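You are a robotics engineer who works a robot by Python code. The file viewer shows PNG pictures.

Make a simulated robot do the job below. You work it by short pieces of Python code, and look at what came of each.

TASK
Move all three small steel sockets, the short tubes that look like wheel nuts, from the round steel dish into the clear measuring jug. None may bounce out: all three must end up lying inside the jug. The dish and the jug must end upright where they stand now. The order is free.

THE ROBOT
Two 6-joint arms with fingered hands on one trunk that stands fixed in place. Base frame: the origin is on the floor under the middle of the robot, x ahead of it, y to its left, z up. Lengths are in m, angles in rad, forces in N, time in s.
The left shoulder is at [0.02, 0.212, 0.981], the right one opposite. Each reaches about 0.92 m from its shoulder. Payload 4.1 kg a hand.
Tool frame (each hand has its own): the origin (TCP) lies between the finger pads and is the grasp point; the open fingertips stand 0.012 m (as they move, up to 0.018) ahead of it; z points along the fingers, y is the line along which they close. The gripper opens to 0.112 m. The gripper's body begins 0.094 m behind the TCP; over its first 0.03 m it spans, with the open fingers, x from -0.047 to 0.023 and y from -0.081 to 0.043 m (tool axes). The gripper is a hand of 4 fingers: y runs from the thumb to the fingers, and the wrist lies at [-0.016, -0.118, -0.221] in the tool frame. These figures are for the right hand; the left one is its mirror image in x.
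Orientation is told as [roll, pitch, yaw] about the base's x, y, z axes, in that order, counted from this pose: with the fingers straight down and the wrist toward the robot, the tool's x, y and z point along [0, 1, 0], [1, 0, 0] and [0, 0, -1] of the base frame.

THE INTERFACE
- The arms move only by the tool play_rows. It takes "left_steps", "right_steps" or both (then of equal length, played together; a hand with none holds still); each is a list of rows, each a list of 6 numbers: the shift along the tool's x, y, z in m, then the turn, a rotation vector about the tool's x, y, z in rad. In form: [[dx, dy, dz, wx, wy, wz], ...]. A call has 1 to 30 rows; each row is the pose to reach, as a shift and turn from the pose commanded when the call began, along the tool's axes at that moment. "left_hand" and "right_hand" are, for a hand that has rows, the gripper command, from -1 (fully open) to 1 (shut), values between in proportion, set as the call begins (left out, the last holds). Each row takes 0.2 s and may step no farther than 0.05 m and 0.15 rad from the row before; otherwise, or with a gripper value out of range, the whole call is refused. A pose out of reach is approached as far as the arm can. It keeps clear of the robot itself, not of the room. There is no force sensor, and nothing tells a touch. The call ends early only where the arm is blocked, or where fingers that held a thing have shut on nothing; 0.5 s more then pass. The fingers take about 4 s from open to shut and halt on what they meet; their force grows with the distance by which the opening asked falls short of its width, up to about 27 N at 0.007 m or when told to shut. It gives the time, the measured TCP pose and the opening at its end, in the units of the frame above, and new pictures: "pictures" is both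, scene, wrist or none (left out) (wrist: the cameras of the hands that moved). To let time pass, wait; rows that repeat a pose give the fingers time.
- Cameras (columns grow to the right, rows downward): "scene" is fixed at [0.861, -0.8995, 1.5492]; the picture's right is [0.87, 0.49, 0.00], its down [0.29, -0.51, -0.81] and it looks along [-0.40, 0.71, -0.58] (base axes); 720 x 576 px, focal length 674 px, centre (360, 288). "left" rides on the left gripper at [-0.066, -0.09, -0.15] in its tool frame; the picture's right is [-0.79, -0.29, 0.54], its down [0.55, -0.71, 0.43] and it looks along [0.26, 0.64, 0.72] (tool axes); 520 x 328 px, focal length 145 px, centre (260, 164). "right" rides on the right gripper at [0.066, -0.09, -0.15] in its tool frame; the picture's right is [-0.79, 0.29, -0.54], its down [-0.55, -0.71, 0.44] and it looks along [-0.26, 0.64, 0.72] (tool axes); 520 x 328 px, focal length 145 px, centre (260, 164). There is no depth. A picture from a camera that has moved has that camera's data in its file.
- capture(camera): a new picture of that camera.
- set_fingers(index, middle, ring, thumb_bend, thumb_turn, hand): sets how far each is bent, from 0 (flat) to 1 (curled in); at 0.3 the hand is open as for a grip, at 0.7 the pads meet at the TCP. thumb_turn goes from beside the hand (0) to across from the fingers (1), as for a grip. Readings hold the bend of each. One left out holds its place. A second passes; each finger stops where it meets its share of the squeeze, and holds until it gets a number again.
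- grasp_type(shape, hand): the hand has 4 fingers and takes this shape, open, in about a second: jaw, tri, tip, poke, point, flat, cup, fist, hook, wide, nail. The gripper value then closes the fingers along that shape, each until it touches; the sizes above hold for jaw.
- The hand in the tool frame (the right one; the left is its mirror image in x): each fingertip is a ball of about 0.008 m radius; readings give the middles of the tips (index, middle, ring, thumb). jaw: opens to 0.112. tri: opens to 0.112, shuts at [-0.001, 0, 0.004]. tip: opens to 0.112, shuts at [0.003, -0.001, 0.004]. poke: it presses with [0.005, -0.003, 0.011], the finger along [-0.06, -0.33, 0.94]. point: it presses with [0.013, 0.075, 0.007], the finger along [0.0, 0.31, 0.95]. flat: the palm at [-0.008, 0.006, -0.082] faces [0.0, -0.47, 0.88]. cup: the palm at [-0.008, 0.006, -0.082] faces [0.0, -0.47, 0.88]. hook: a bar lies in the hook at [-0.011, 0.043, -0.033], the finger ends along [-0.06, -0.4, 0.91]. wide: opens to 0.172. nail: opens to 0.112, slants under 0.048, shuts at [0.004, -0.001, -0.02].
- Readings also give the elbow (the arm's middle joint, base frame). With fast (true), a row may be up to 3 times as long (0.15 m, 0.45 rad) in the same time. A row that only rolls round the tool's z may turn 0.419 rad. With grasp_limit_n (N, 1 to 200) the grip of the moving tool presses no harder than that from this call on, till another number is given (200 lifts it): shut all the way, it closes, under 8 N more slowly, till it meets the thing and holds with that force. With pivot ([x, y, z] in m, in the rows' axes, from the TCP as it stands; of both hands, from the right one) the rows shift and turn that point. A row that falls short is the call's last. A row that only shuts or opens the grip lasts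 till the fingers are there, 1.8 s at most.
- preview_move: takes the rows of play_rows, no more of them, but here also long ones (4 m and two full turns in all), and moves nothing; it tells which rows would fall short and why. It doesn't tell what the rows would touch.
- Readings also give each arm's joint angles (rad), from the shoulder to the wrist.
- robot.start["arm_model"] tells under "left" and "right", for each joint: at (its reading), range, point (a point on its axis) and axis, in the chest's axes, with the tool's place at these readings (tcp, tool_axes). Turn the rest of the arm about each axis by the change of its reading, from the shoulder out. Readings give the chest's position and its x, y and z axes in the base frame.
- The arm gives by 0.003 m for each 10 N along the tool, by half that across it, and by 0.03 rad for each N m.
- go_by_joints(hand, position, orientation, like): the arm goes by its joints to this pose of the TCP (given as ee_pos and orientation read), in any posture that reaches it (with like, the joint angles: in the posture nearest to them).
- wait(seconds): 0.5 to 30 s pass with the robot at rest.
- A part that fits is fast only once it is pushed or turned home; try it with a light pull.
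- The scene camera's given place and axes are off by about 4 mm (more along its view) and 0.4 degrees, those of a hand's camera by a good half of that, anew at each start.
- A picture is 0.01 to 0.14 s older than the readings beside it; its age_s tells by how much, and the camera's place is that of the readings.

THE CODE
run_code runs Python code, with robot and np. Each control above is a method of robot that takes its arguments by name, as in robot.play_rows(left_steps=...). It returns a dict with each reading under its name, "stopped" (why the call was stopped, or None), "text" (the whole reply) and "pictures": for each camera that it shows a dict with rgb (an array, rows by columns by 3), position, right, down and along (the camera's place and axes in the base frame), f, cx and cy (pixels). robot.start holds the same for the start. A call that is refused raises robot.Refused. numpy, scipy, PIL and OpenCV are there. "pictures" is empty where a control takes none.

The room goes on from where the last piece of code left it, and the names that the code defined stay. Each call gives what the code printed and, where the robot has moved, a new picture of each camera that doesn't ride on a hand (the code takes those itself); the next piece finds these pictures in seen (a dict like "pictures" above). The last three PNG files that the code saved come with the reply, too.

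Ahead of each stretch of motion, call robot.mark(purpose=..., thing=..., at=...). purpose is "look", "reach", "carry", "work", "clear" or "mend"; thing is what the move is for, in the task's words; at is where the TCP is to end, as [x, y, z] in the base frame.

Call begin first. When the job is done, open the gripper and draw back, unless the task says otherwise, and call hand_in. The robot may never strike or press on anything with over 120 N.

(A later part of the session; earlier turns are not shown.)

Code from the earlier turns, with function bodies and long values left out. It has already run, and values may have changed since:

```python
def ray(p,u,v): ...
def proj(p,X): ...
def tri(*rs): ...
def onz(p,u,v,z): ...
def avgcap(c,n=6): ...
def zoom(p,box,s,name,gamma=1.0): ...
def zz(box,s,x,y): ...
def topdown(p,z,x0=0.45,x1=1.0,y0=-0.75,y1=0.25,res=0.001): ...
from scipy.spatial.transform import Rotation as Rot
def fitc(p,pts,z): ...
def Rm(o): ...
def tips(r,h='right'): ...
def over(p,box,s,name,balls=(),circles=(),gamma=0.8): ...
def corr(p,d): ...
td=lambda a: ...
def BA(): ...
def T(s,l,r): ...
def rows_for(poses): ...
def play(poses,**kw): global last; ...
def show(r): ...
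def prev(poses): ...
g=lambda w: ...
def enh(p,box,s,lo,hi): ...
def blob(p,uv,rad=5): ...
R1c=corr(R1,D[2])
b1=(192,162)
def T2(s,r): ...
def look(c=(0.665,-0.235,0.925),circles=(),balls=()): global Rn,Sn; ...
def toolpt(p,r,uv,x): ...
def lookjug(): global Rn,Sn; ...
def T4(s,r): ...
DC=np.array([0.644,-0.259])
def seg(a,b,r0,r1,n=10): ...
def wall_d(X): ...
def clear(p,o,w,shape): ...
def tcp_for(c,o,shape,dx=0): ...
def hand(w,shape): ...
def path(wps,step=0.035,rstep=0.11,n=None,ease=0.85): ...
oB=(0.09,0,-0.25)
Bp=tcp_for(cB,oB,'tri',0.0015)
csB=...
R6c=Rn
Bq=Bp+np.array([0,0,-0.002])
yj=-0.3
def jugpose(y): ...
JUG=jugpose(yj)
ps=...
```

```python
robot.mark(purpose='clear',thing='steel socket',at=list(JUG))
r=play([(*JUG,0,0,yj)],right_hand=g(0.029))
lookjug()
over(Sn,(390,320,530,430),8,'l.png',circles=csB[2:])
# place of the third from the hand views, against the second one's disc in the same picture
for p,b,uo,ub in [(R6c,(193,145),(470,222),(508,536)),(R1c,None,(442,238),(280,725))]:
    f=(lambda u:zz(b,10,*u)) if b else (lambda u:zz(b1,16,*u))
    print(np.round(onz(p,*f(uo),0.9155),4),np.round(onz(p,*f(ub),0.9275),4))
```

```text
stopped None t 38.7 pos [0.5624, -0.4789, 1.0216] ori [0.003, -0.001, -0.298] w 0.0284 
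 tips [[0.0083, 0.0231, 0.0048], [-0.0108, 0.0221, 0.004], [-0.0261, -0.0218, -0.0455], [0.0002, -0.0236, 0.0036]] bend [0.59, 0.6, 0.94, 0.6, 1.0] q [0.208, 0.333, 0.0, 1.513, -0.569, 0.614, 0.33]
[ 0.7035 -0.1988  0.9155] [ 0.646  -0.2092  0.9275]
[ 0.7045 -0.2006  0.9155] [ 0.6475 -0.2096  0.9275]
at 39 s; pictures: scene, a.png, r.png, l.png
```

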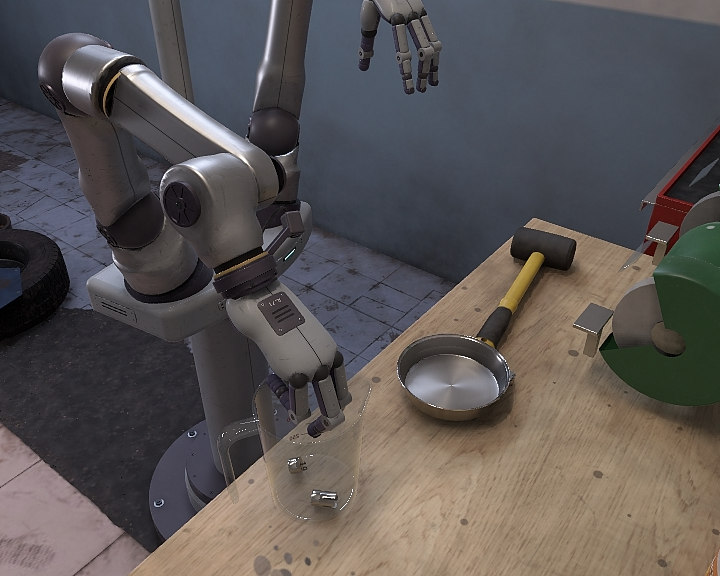

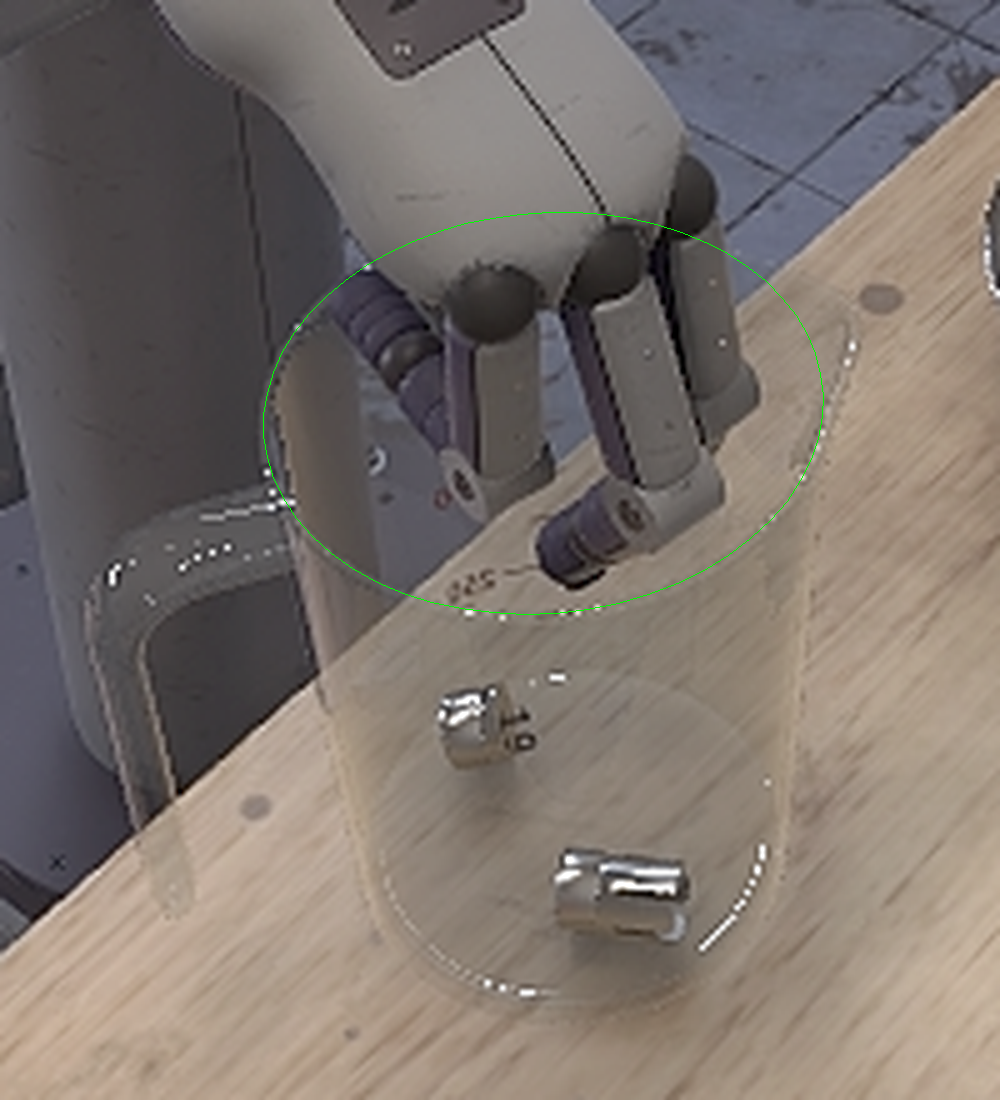

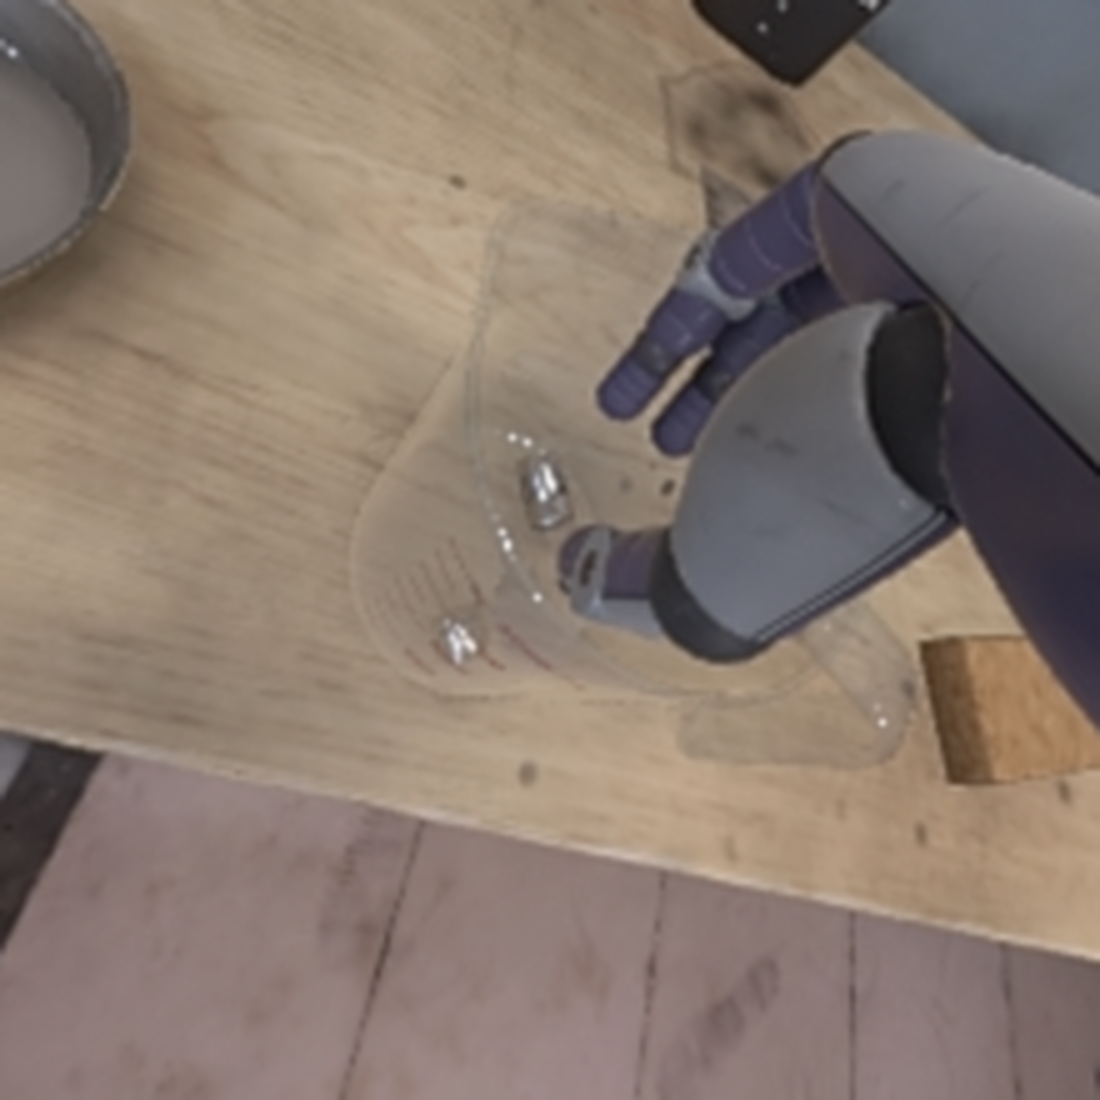

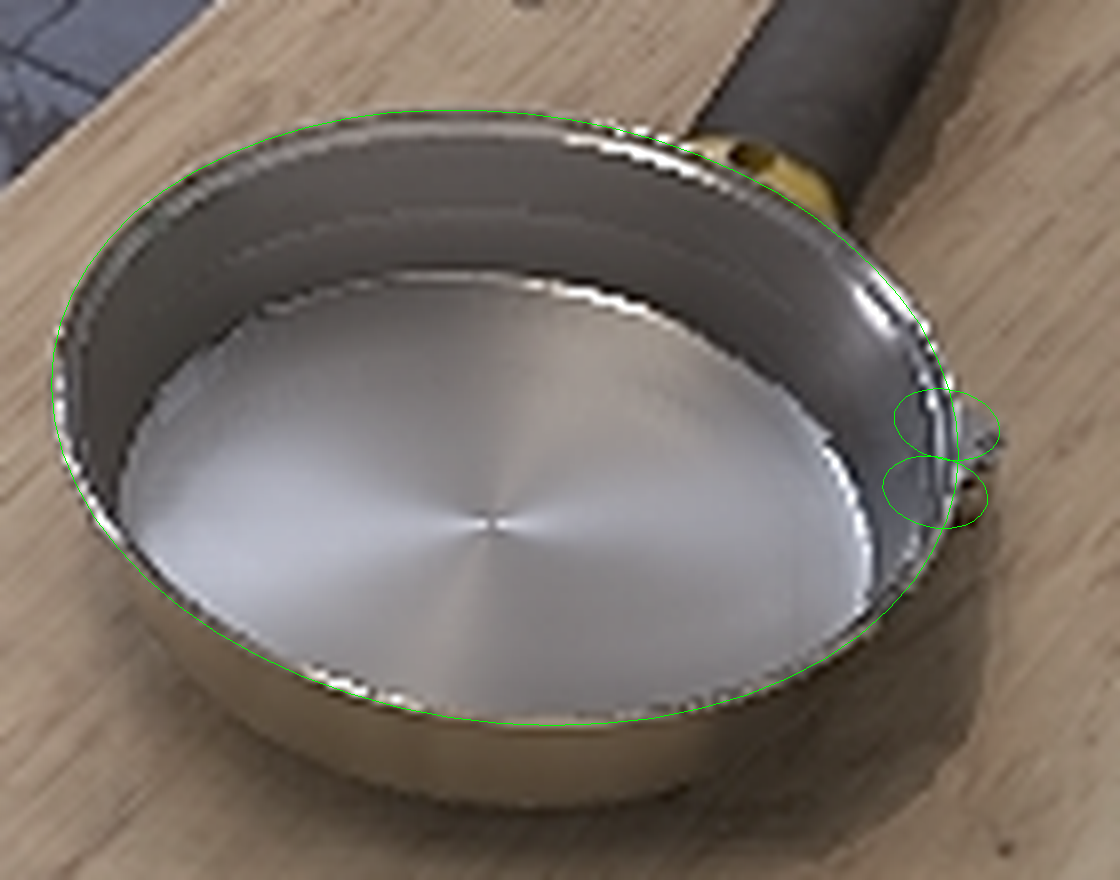

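```python
cC=np.array([0.7048,-0.2003,0.9085])
res=[]
for tilt in (0,0.08,0.14,0.2):
    for yaw in np.arange(-0.95,-0.4,0.05):
        Rr=Rot.from_euler('xyz',(-tilt,0,yaw));o=(-tilt,0,yaw);p=tcp_for(cC,o,'tri');c=clear(p,o,0.029,'tri')
        res.append((min(c.values()),tilt,round(yaw,2),c))
for tilt in (0,0.08,0.14,0.2):
    for x in sorted([x for x in res if x[1]==tilt],key=lambda x:-x[0])[:3]: print(x)
oC=(-0.12,0,-0.72);Cp=tcp_for(cC,oC,'tri');print(Cp)
out=np.r_[(cC[:2]-DC)/np.linalg.norm(cC[:2]-DC),0]
for h,s in [(0,0),(0.005,0.0015),(0.012,0.004),(0.02,0.007),(0.03,0.010),(0.045,0.012),(0.06,0.012)]:
    print(h,clear(Cp+out*s+[0,0,h],oC,0.029,'tri'))
hc=Cp+out*0.012+[0,0,0.05]
ps=path([(JUG[0],JUG[1],1.055,0,0,yj),(0.575,-0.458,1.082,0,0,-0.32),(0.645,-0.32,1.075,-0.05,0,-0.52),(hc[0]-0.006,hc[1]-0.012,1.005,-0.115,0,-0.71),(*hc,*oC)],step=0.038)
print(len(ps),np.round(np.linalg.norm(np.diff(ps[:,:3],axis=0),axis=1),3))
prev(list(ps)+[(*Cp,*oC)])
```

```text
(3.2, 0, np.float64(-0.8), {'idx': 17.5, 'th': 5.2, 'ring': 3.2, 'mid': 3.4})
(1.8, 0, np.float64(-0.75), {'idx': 19.0, 'th': 3.7, 'ring': 1.8, 'mid': 5.4})
(1.4, 0, np.float64(-0.85), {'idx': 16.0, 'th': 6.8, 'ring': 4.8, 'mid': 1.4})
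(2.9, 0.08, np.float64(-0.85), {'idx': 18.2, 'th': 8.8, 'ring': 3.7, 'mid': 2.9})
(2.5, 0.08, np.float64(-0.8), {'idx': 19.7, 'th': 7.4, 'ring': 2.5, 'mid': 4.7})
(1.4, 0.08, np.float64(-0.75), {'idx': 21.1, 'th': 6.0, 'ring': 1.4, 'mid': 6.3})
(3.2, 0.14, np.float64(-0.85), {'idx': 19.9, 'th': 10.3, 'ring': 3.2, 'mid': 3.6})
(2.3, 0.14, np.float64(-0.8), {'idx': 21.2, 'th': 8.9, 'ring': 2.3, 'mid': 5.1})
(1.9, 0.14, np.float64(-0.9), {'idx': 18.4, 'th': 11.7, 'ring': 4.2, 'mid': 1.9})
(3.1, 0.2, np.float64(-0.85), {'idx': 21.3, 'th': 11.7, 'ring': 3.1, 'mid': 3.9})
(2.5, 0.2, np.float64(-0.9), {'idx': 19.9, 'th': 13.0, 'ring': 3.8, 'mid': 2.5})
(2.5, 0.2, np.float64(-0.8), {'idx': 22.6, 'th': 10.4, 'ring': 2.5, 'mid': 5.1})
[ 0.70614629 -0.19952329  0.91235152]
0 {'idx': 22.8, 'th': 6.1, 'ring': 1.0, 'mid': 7.2}
0.005 {'idx': 22.9, 'th': 6.3, 'ring': 5.3, 'mid': 7.0}
0.012 {'idx': 23.5, 'th': 7.9, 'ring': 11.9, 'mid': 7.1}
0.02 {'idx': 24.4, 'th': 10.1, 'ring': 19.8, 'mid': 7.3}
0.03 {'idx': 25.3, 'th': 12.5, 'ring': 30.0, 'mid': 7.4}
0.045 {'idx': 29.0, 'th': 18.0, 'ring': 45.1, 'mid': 13.5}
0.06 {'idx': 35.9, 'th': 27.6, 'ring': 60.0, 'mid': 24.5}
17 [0.014 0.018 0.027 0.024 0.03  0.035 0.037 0.035 0.036 0.037 0.034 0.028
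 0.02  0.019 0.015 0.008]
every row is in reach
right fingertips at the last pose, as now bent (base frame): [[0.727, -0.209, 0.906], [0.714, -0.222, 0.91], [0.674, -0.201, 0.961], [0.686, -0.184, 0.909]]
at 39 s; pictures: scene
```

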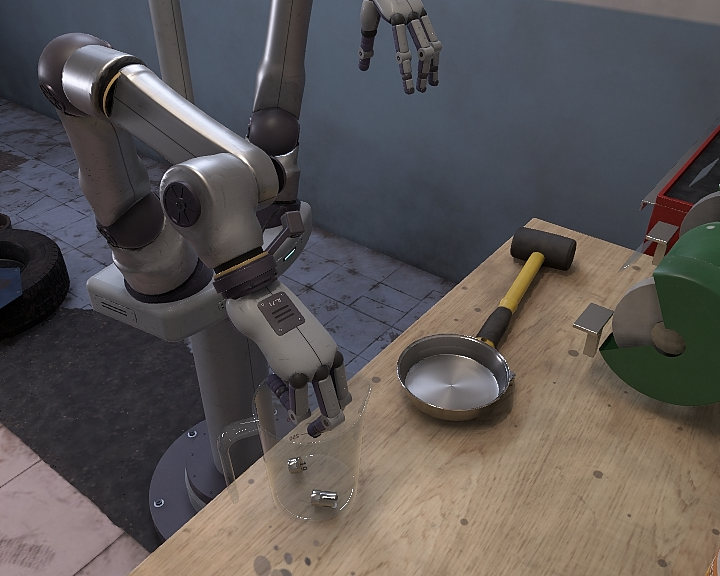

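```python
oC=(-0.08,0,-0.8);Cp=tcp_for(cC,oC,'tri');print(Cp)
hc=Cp+out*0.012+[0,0,0.048]
robot.mark(purpose='reach',thing='steel socket',at=[float(x) for x in Cp])
ps=path([(JUG[0],JUG[1],1.055,0,0,yj),(0.575,-0.458,1.082,0,0,-0.32),(0.645,-0.32,1.075,-0.04,0,-0.55),(hc[0]-0.006,hc[1]-0.012,1.005,-0.078,0,-0.79),(*hc,*oC)],step=0.038)
pv=robot.preview_move(right_steps=rows_for(list(ps)+[(*Cp,*oC)]))['text'];print(pv)
if pv.startswith('every row'):
    r=play(ps)
    csC=[((*cC[:2],z),0.009) for z in (0.8995,0.915)]+[((*DC,0.9415),0.075)]
    look((0.70,-0.205,0.925),circles=csC,balls=[(t,0.008) for t in tips(r)[[0,1,3]]])
```

```text
[ 0.70609272 -0.19974149  0.91240729]
every row is in reach
right fingertips at the last pose, as now bent (base frame): [[0.726, -0.21, 0.907], [0.712, -0.223, 0.909], [0.673, -0.2, 0.96], [0.688, -0.182, 0.909]]
stopped None t 42.6 pos [0.7119, -0.1915, 0.959] ori [-0.078, 0.003, -0.801] w 0.0281 
 tips [[0.0083, 0.0231, 0.0048], [-0.0108, 0.0221, 0.004], [-0.0277, -0.0212, -0.0449], [0.0002, -0.0236, 0.0036]] bend [0.59, 0.6, 0.94, 0.6, 1.0] q [-0.319, 1.031, 0.0, 0.869, -1.0, 1.253, 1.361]
boxes (np.int64(198), np.int64(157)) (np.int64(445), np.int64(308))
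at 43 s; pictures: scene, r.png, a.png
```

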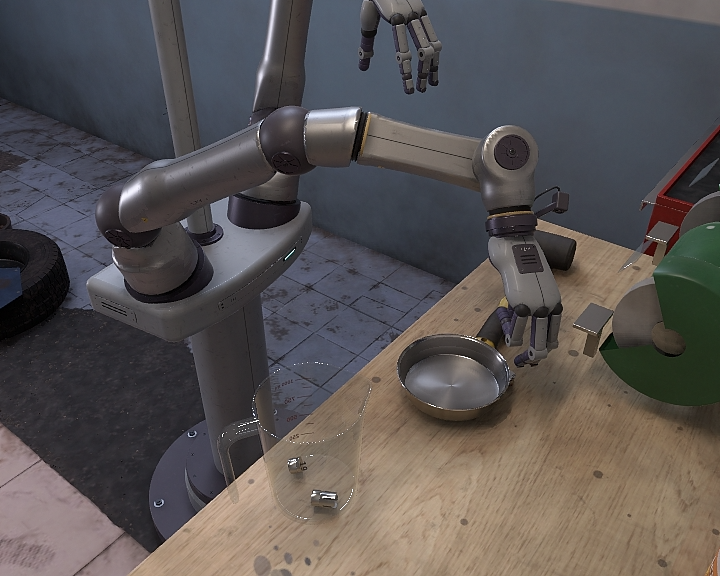

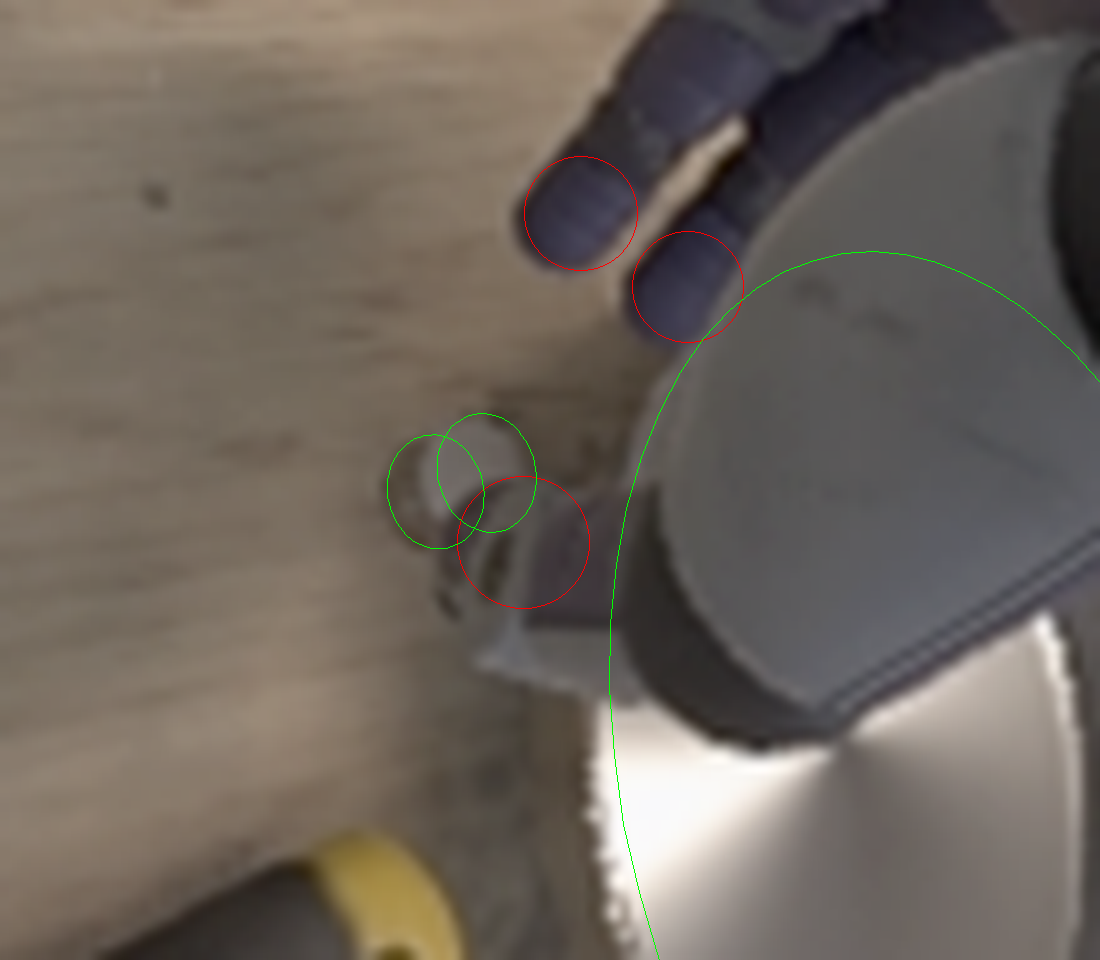

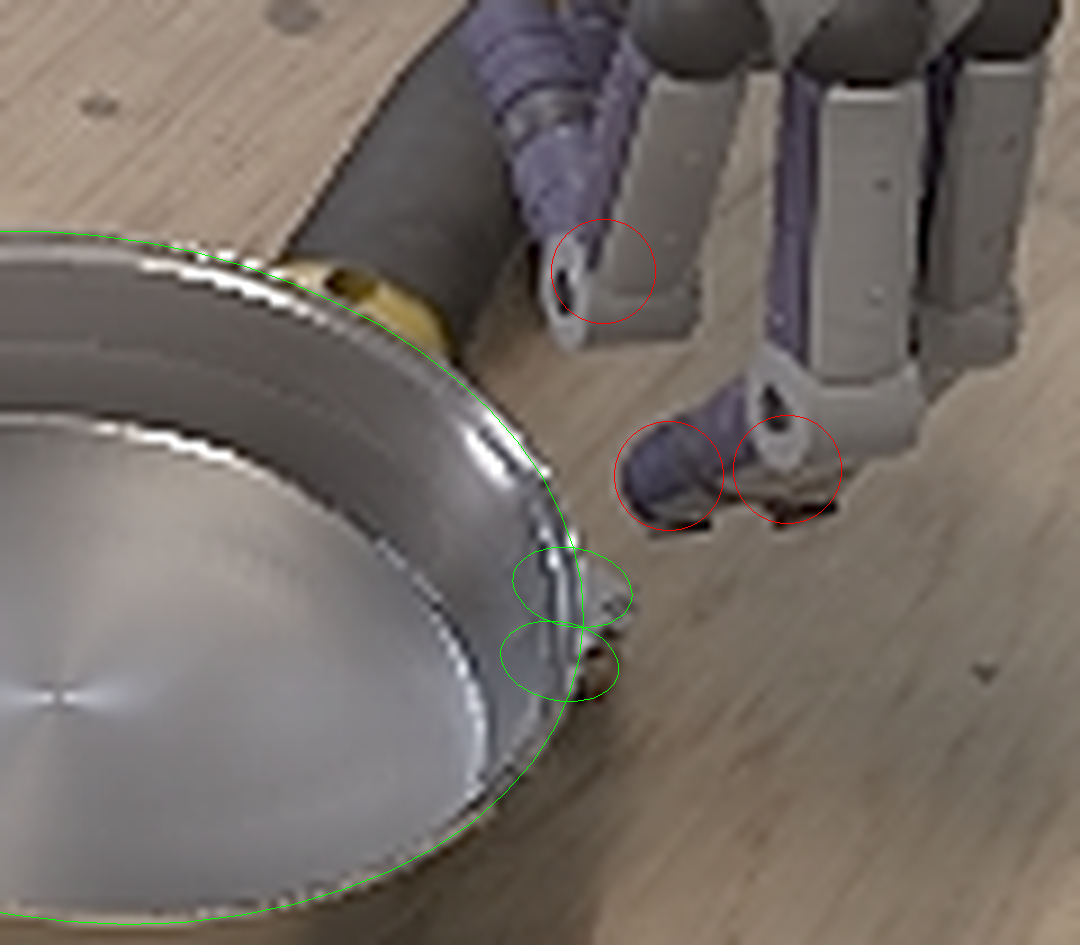

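```python
Cq=Cp+[0,0,0.0005]
robot.mark(purpose='reach',thing='steel socket',at=[float(x) for x in Cq])
r=play(path([(*(Cp+out*0.010+[0,0,0.03]),*oC),(*(Cp+out*0.004+[0,0,0.012]),*oC),(*Cq,*oC)],n=8))
look((0.70,-0.205,0.915),circles=csC)
```

```text
stopped None t 44.4 pos [0.7054, -0.1999, 0.9136] ori [-0.078, 0.001, -0.801] w 0.0281 
 tips [[0.0081, 0.0213, 0.0051], [-0.0108, 0.0221, 0.004], [-0.0277, -0.0212, -0.0449], [0.0002, -0.0236, 0.0036]] bend [0.59, 0.6, 0.94, 0.6, 1.0] q [-0.283, 0.991, 0.0, 1.101, -1.077, 1.126, 1.522]
boxes (np.int64(206), np.int64(147)) (np.int64(444), np.int64(314))
at 44 s; pictures: scene, r.png, a.png
```

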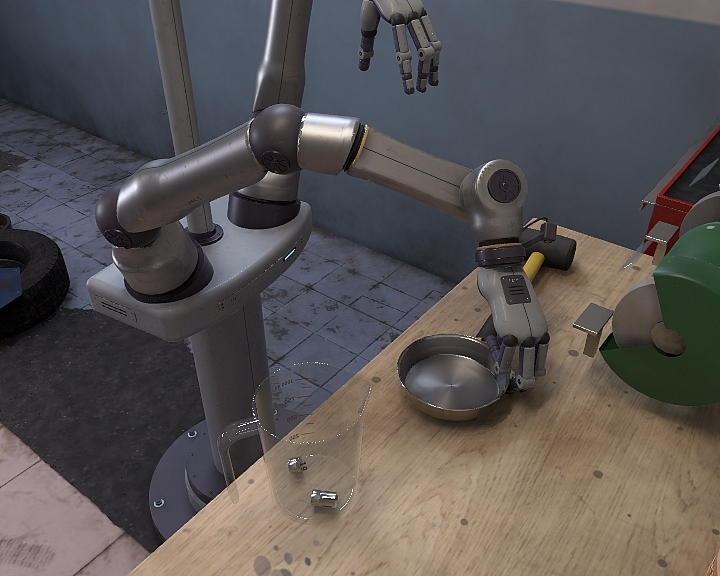

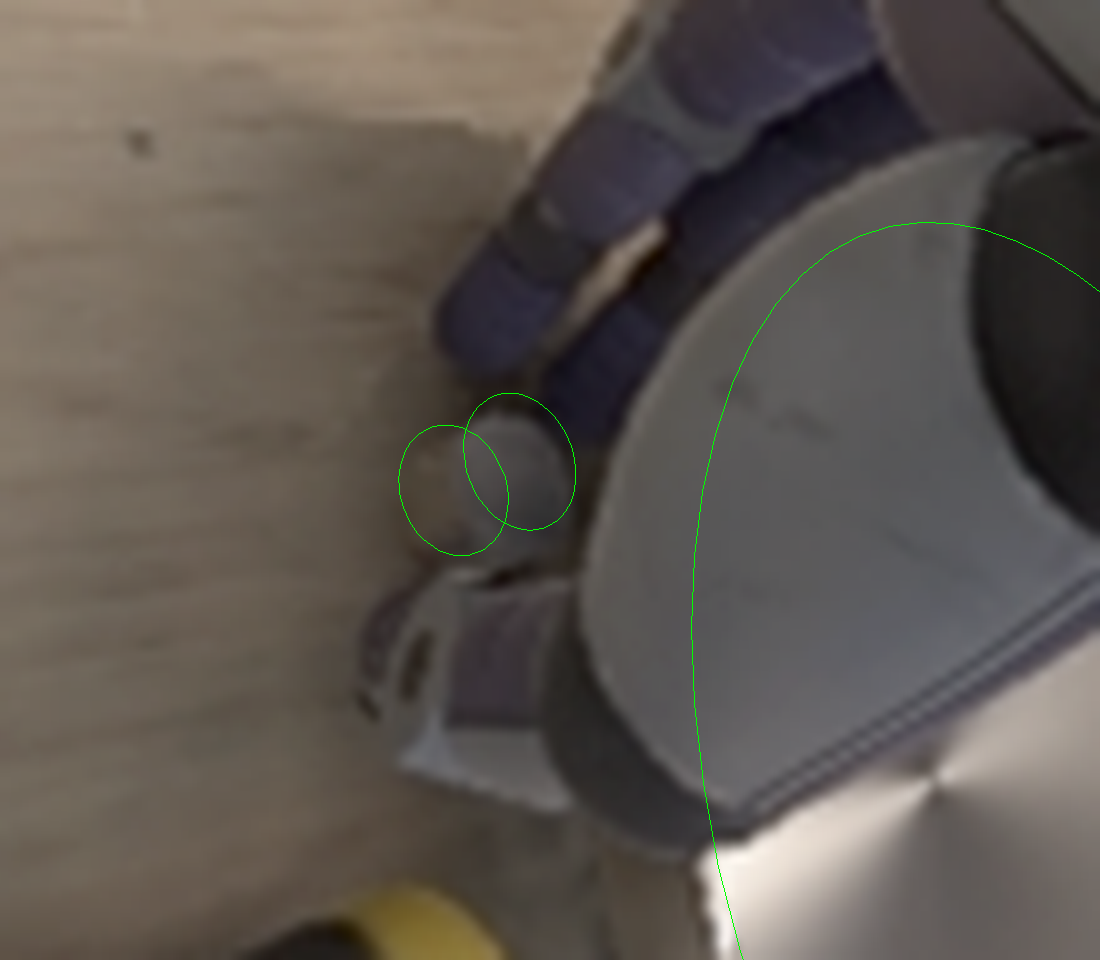

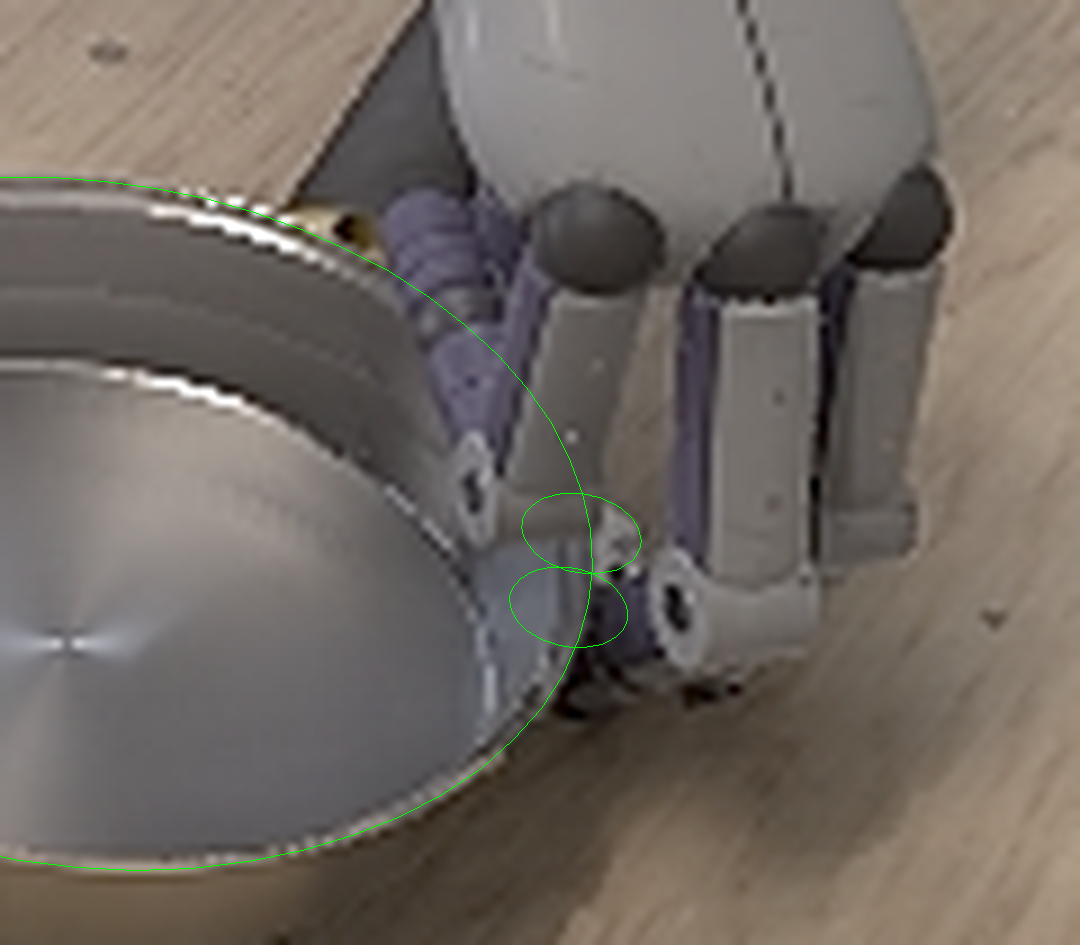

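```python
r=play([(*Cq,*oC)],right_hand=1,grasp_limit_n=8)
look((0.70,-0.205,0.915),circles=csC[2:])
```

```text
stopped None t 45.9 pos [0.7057, -0.1989, 0.9131] ori [-0.078, 0.001, -0.801] w 0.0147 
 tips [[0.007, 0.0099, 0.0045], [-0.0112, 0.0129, 0.0031], [-0.0268, -0.0237, -0.0548], [0.0002, -0.0133, 0.0021]] bend [0.69, 0.67, 0.99, 0.64, 1.0] q [-0.283, 0.993, 0.0, 1.101, -1.077, 1.126, 1.524]
boxes (np.int64(208), np.int64(147)) (np.int64(444), np.int64(314))
at 46 s; pictures: scene, r.png, a.png
```

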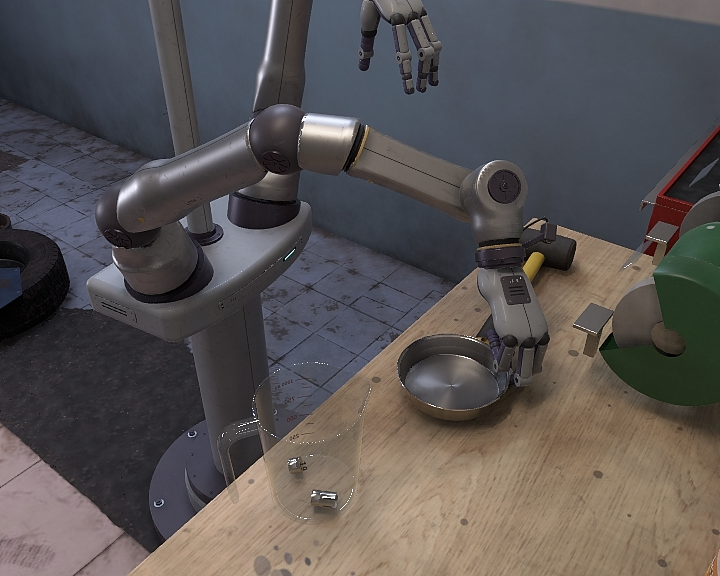

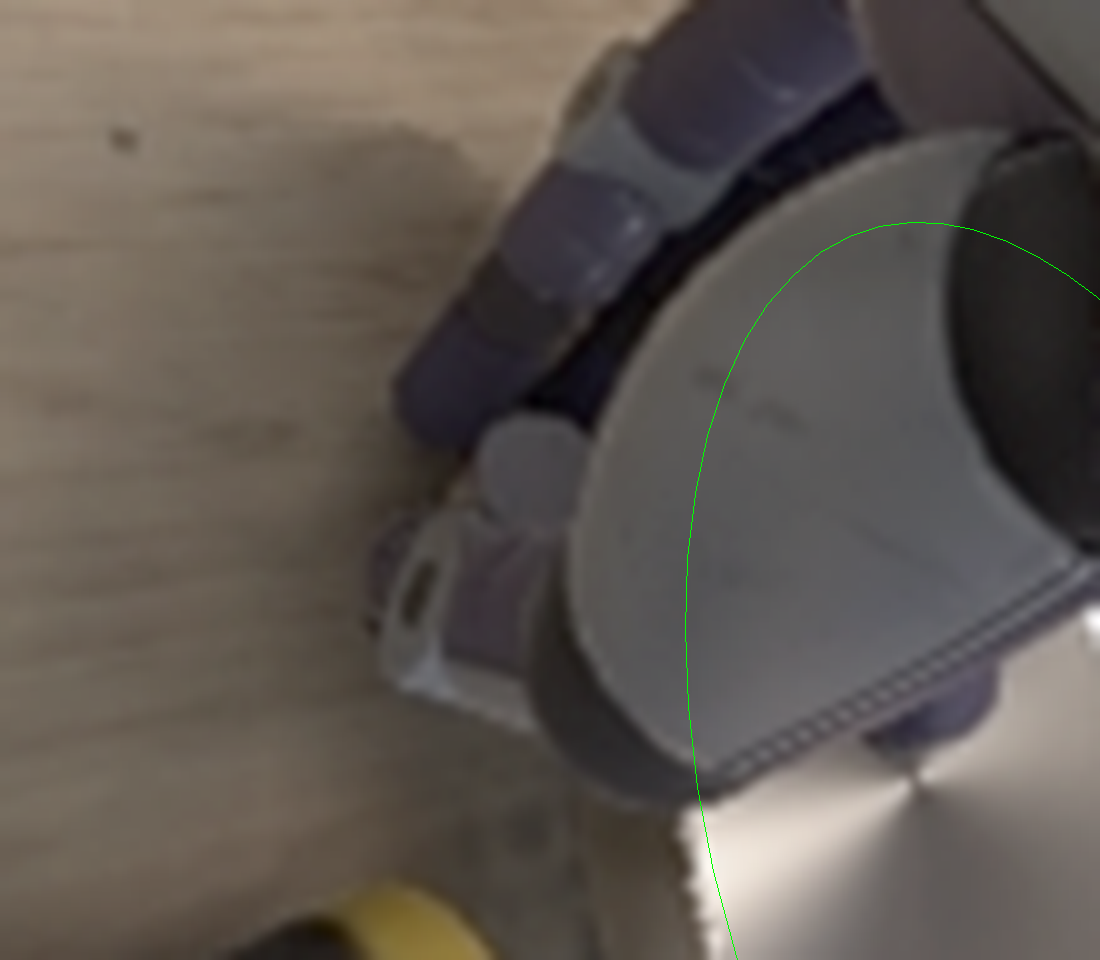

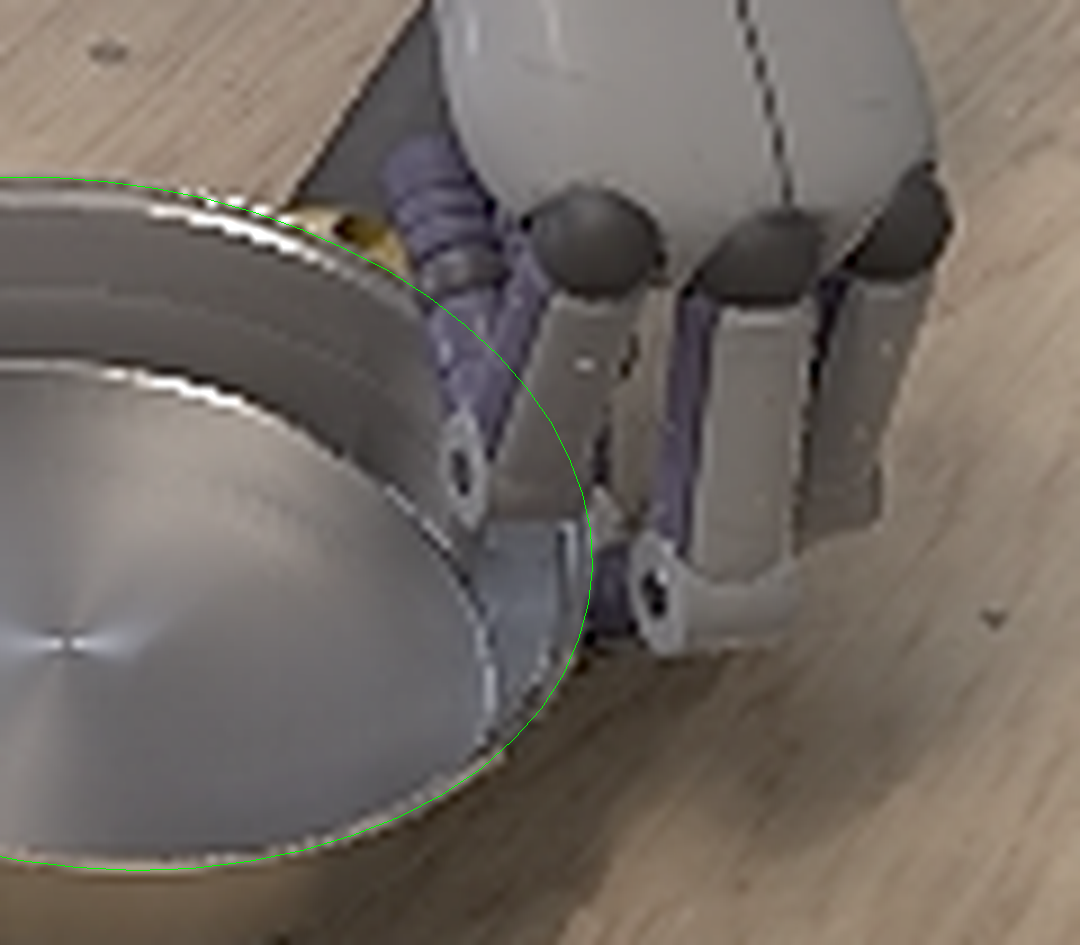

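```python
yj=-0.5;JUG=jugpose(yj);print(JUG)
robot.mark(purpose='carry',thing='steel socket',at=list(JUG))
ps=path([(*(Cq+out*0.008+[0,0,0.011]),*oC),(*(Cq+out*0.016+[0,0,0.03]),*oC),(*(Cq+out*0.015+[0,0,0.065]),*oC),(0.665,-0.29,1.06,-0.04,0,-0.68),(0.61,-0.405,1.09,-0.01,0,-0.56),(JUG[0]+0.003,JUG[1]+0.006,1.075,0,0,yj),(JUG[0],JUG[1],1.045,0,0,yj),(*JUG,0,0,yj)],step=0.03)
print(len(ps),np.round(np.linalg.norm(np.diff(ps[:,:3],axis=0),axis=1),3))
print([min(clear(p[:3],p[3:],0.010,'tri').values()) for p in ps[:8]])
pv=robot.preview_move(right_steps=rows_for(ps))['text'];print(pv)
if pv.startswith('every row'):
    r=play(ps)
lookjug()
```

```text
(0.564927946368251, -0.47944955015991203, 1.021)
24 [0.009 0.013 0.015 0.019 0.017 0.02  0.026 0.03  0.032 0.029 0.028 0.029
 0.029 0.027 0.026 0.029 0.026 0.017 0.013 0.018 0.012 0.009 0.005]
[3.2, 5.4, 8.7, 10.1, 21.8, 36.1, 50.3, 66.4]
every row is in reach
right fingertips at the last pose, as now bent (base frame): [[0.576, -0.478, 1.016], [0.57, -0.495, 1.017], [0.53, -0.492, 1.075], [0.551, -0.473, 1.018]]
stopped None t 51.1 pos [0.5638, -0.479, 1.0187] ori [-0.001, 0.002, -0.498] w 0.0128 
 tips [[0.007, 0.0099, 0.0045], [-0.0109, 0.0116, 0.003], [-0.0288, -0.0243, -0.0634], [0.0002, -0.0133, 0.0021]] bend [0.7, 0.67, 1.0, 0.65, 1.0] q [0.182, 0.333, 0.0, 1.581, -0.827, 0.642, 0.742]
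at 51 s; pictures: scene, a.png, r.png
```

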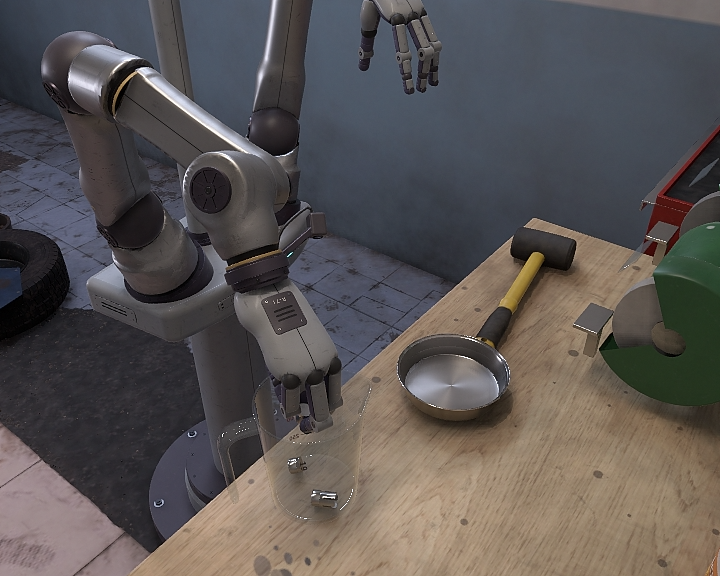

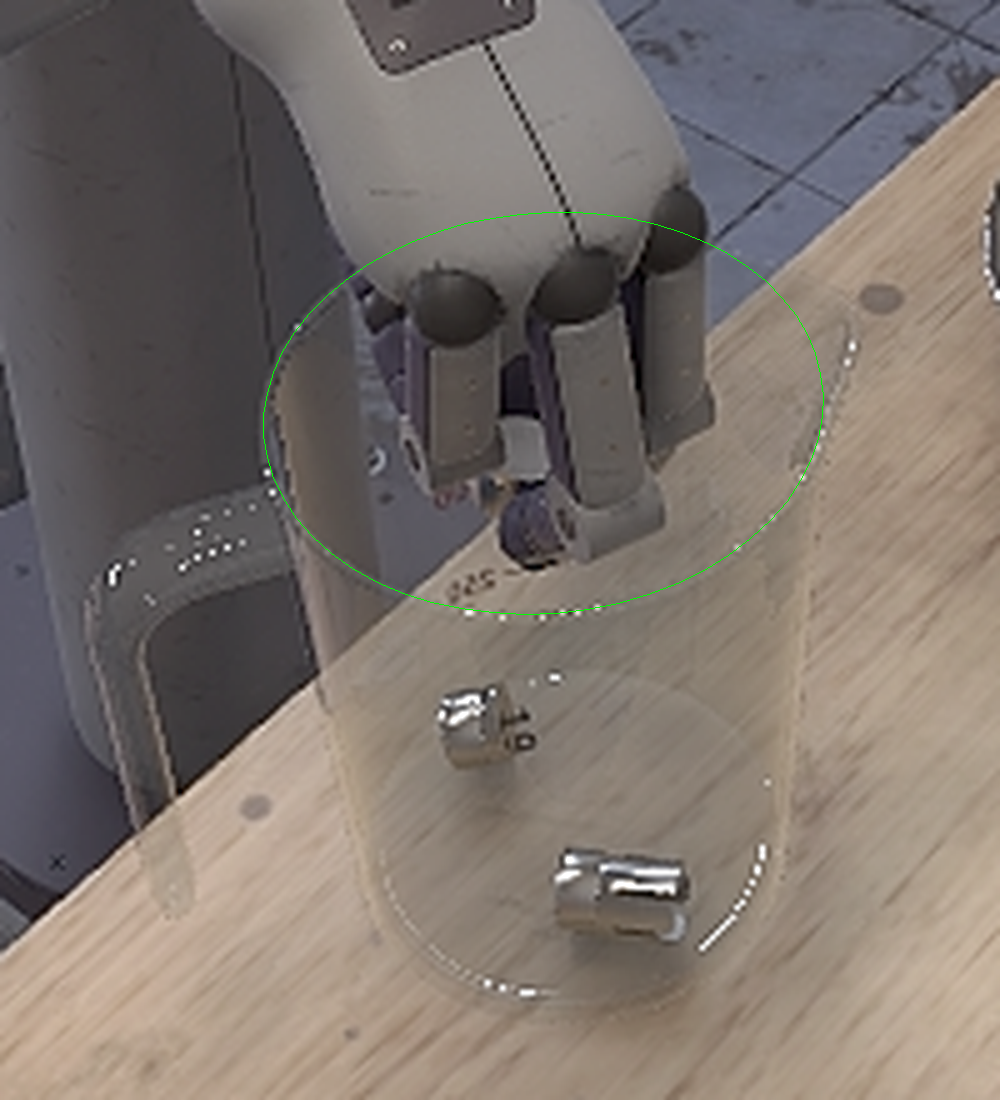

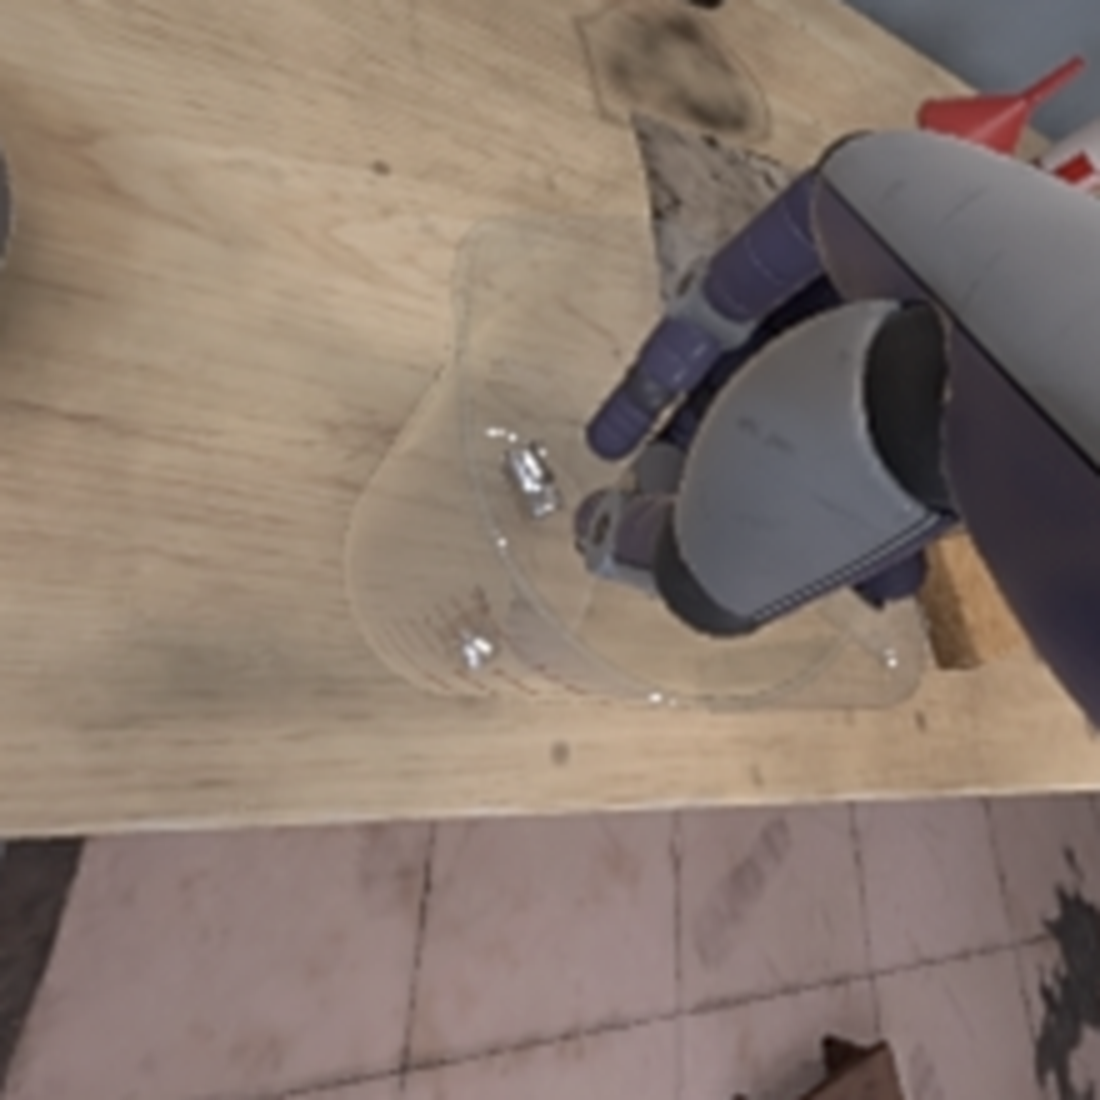

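```python
robot.mark(purpose='clear',thing='steel socket',at=list(JUG))
r=play([(*JUG,0,0,yj)],right_hand=g(0.029))
lookjug()
```

```text
stopped None t 52.6 pos [0.5639, -0.479, 1.0192] ori [-0.001, 0.002, -0.498] w 0.0287 
 tips [[0.008, 0.0219, 0.0042], [-0.0114, 0.0217, 0.0038], [-0.0274, -0.0216, -0.0461], [-0.0005, -0.0229, 0.0041]] bend [0.6, 0.6, 0.94, 0.6, 1.0] q [0.182, 0.333, 0.0, 1.581, -0.827, 0.642, 0.742]
at 53 s; pictures: scene, a.png, r.png
```

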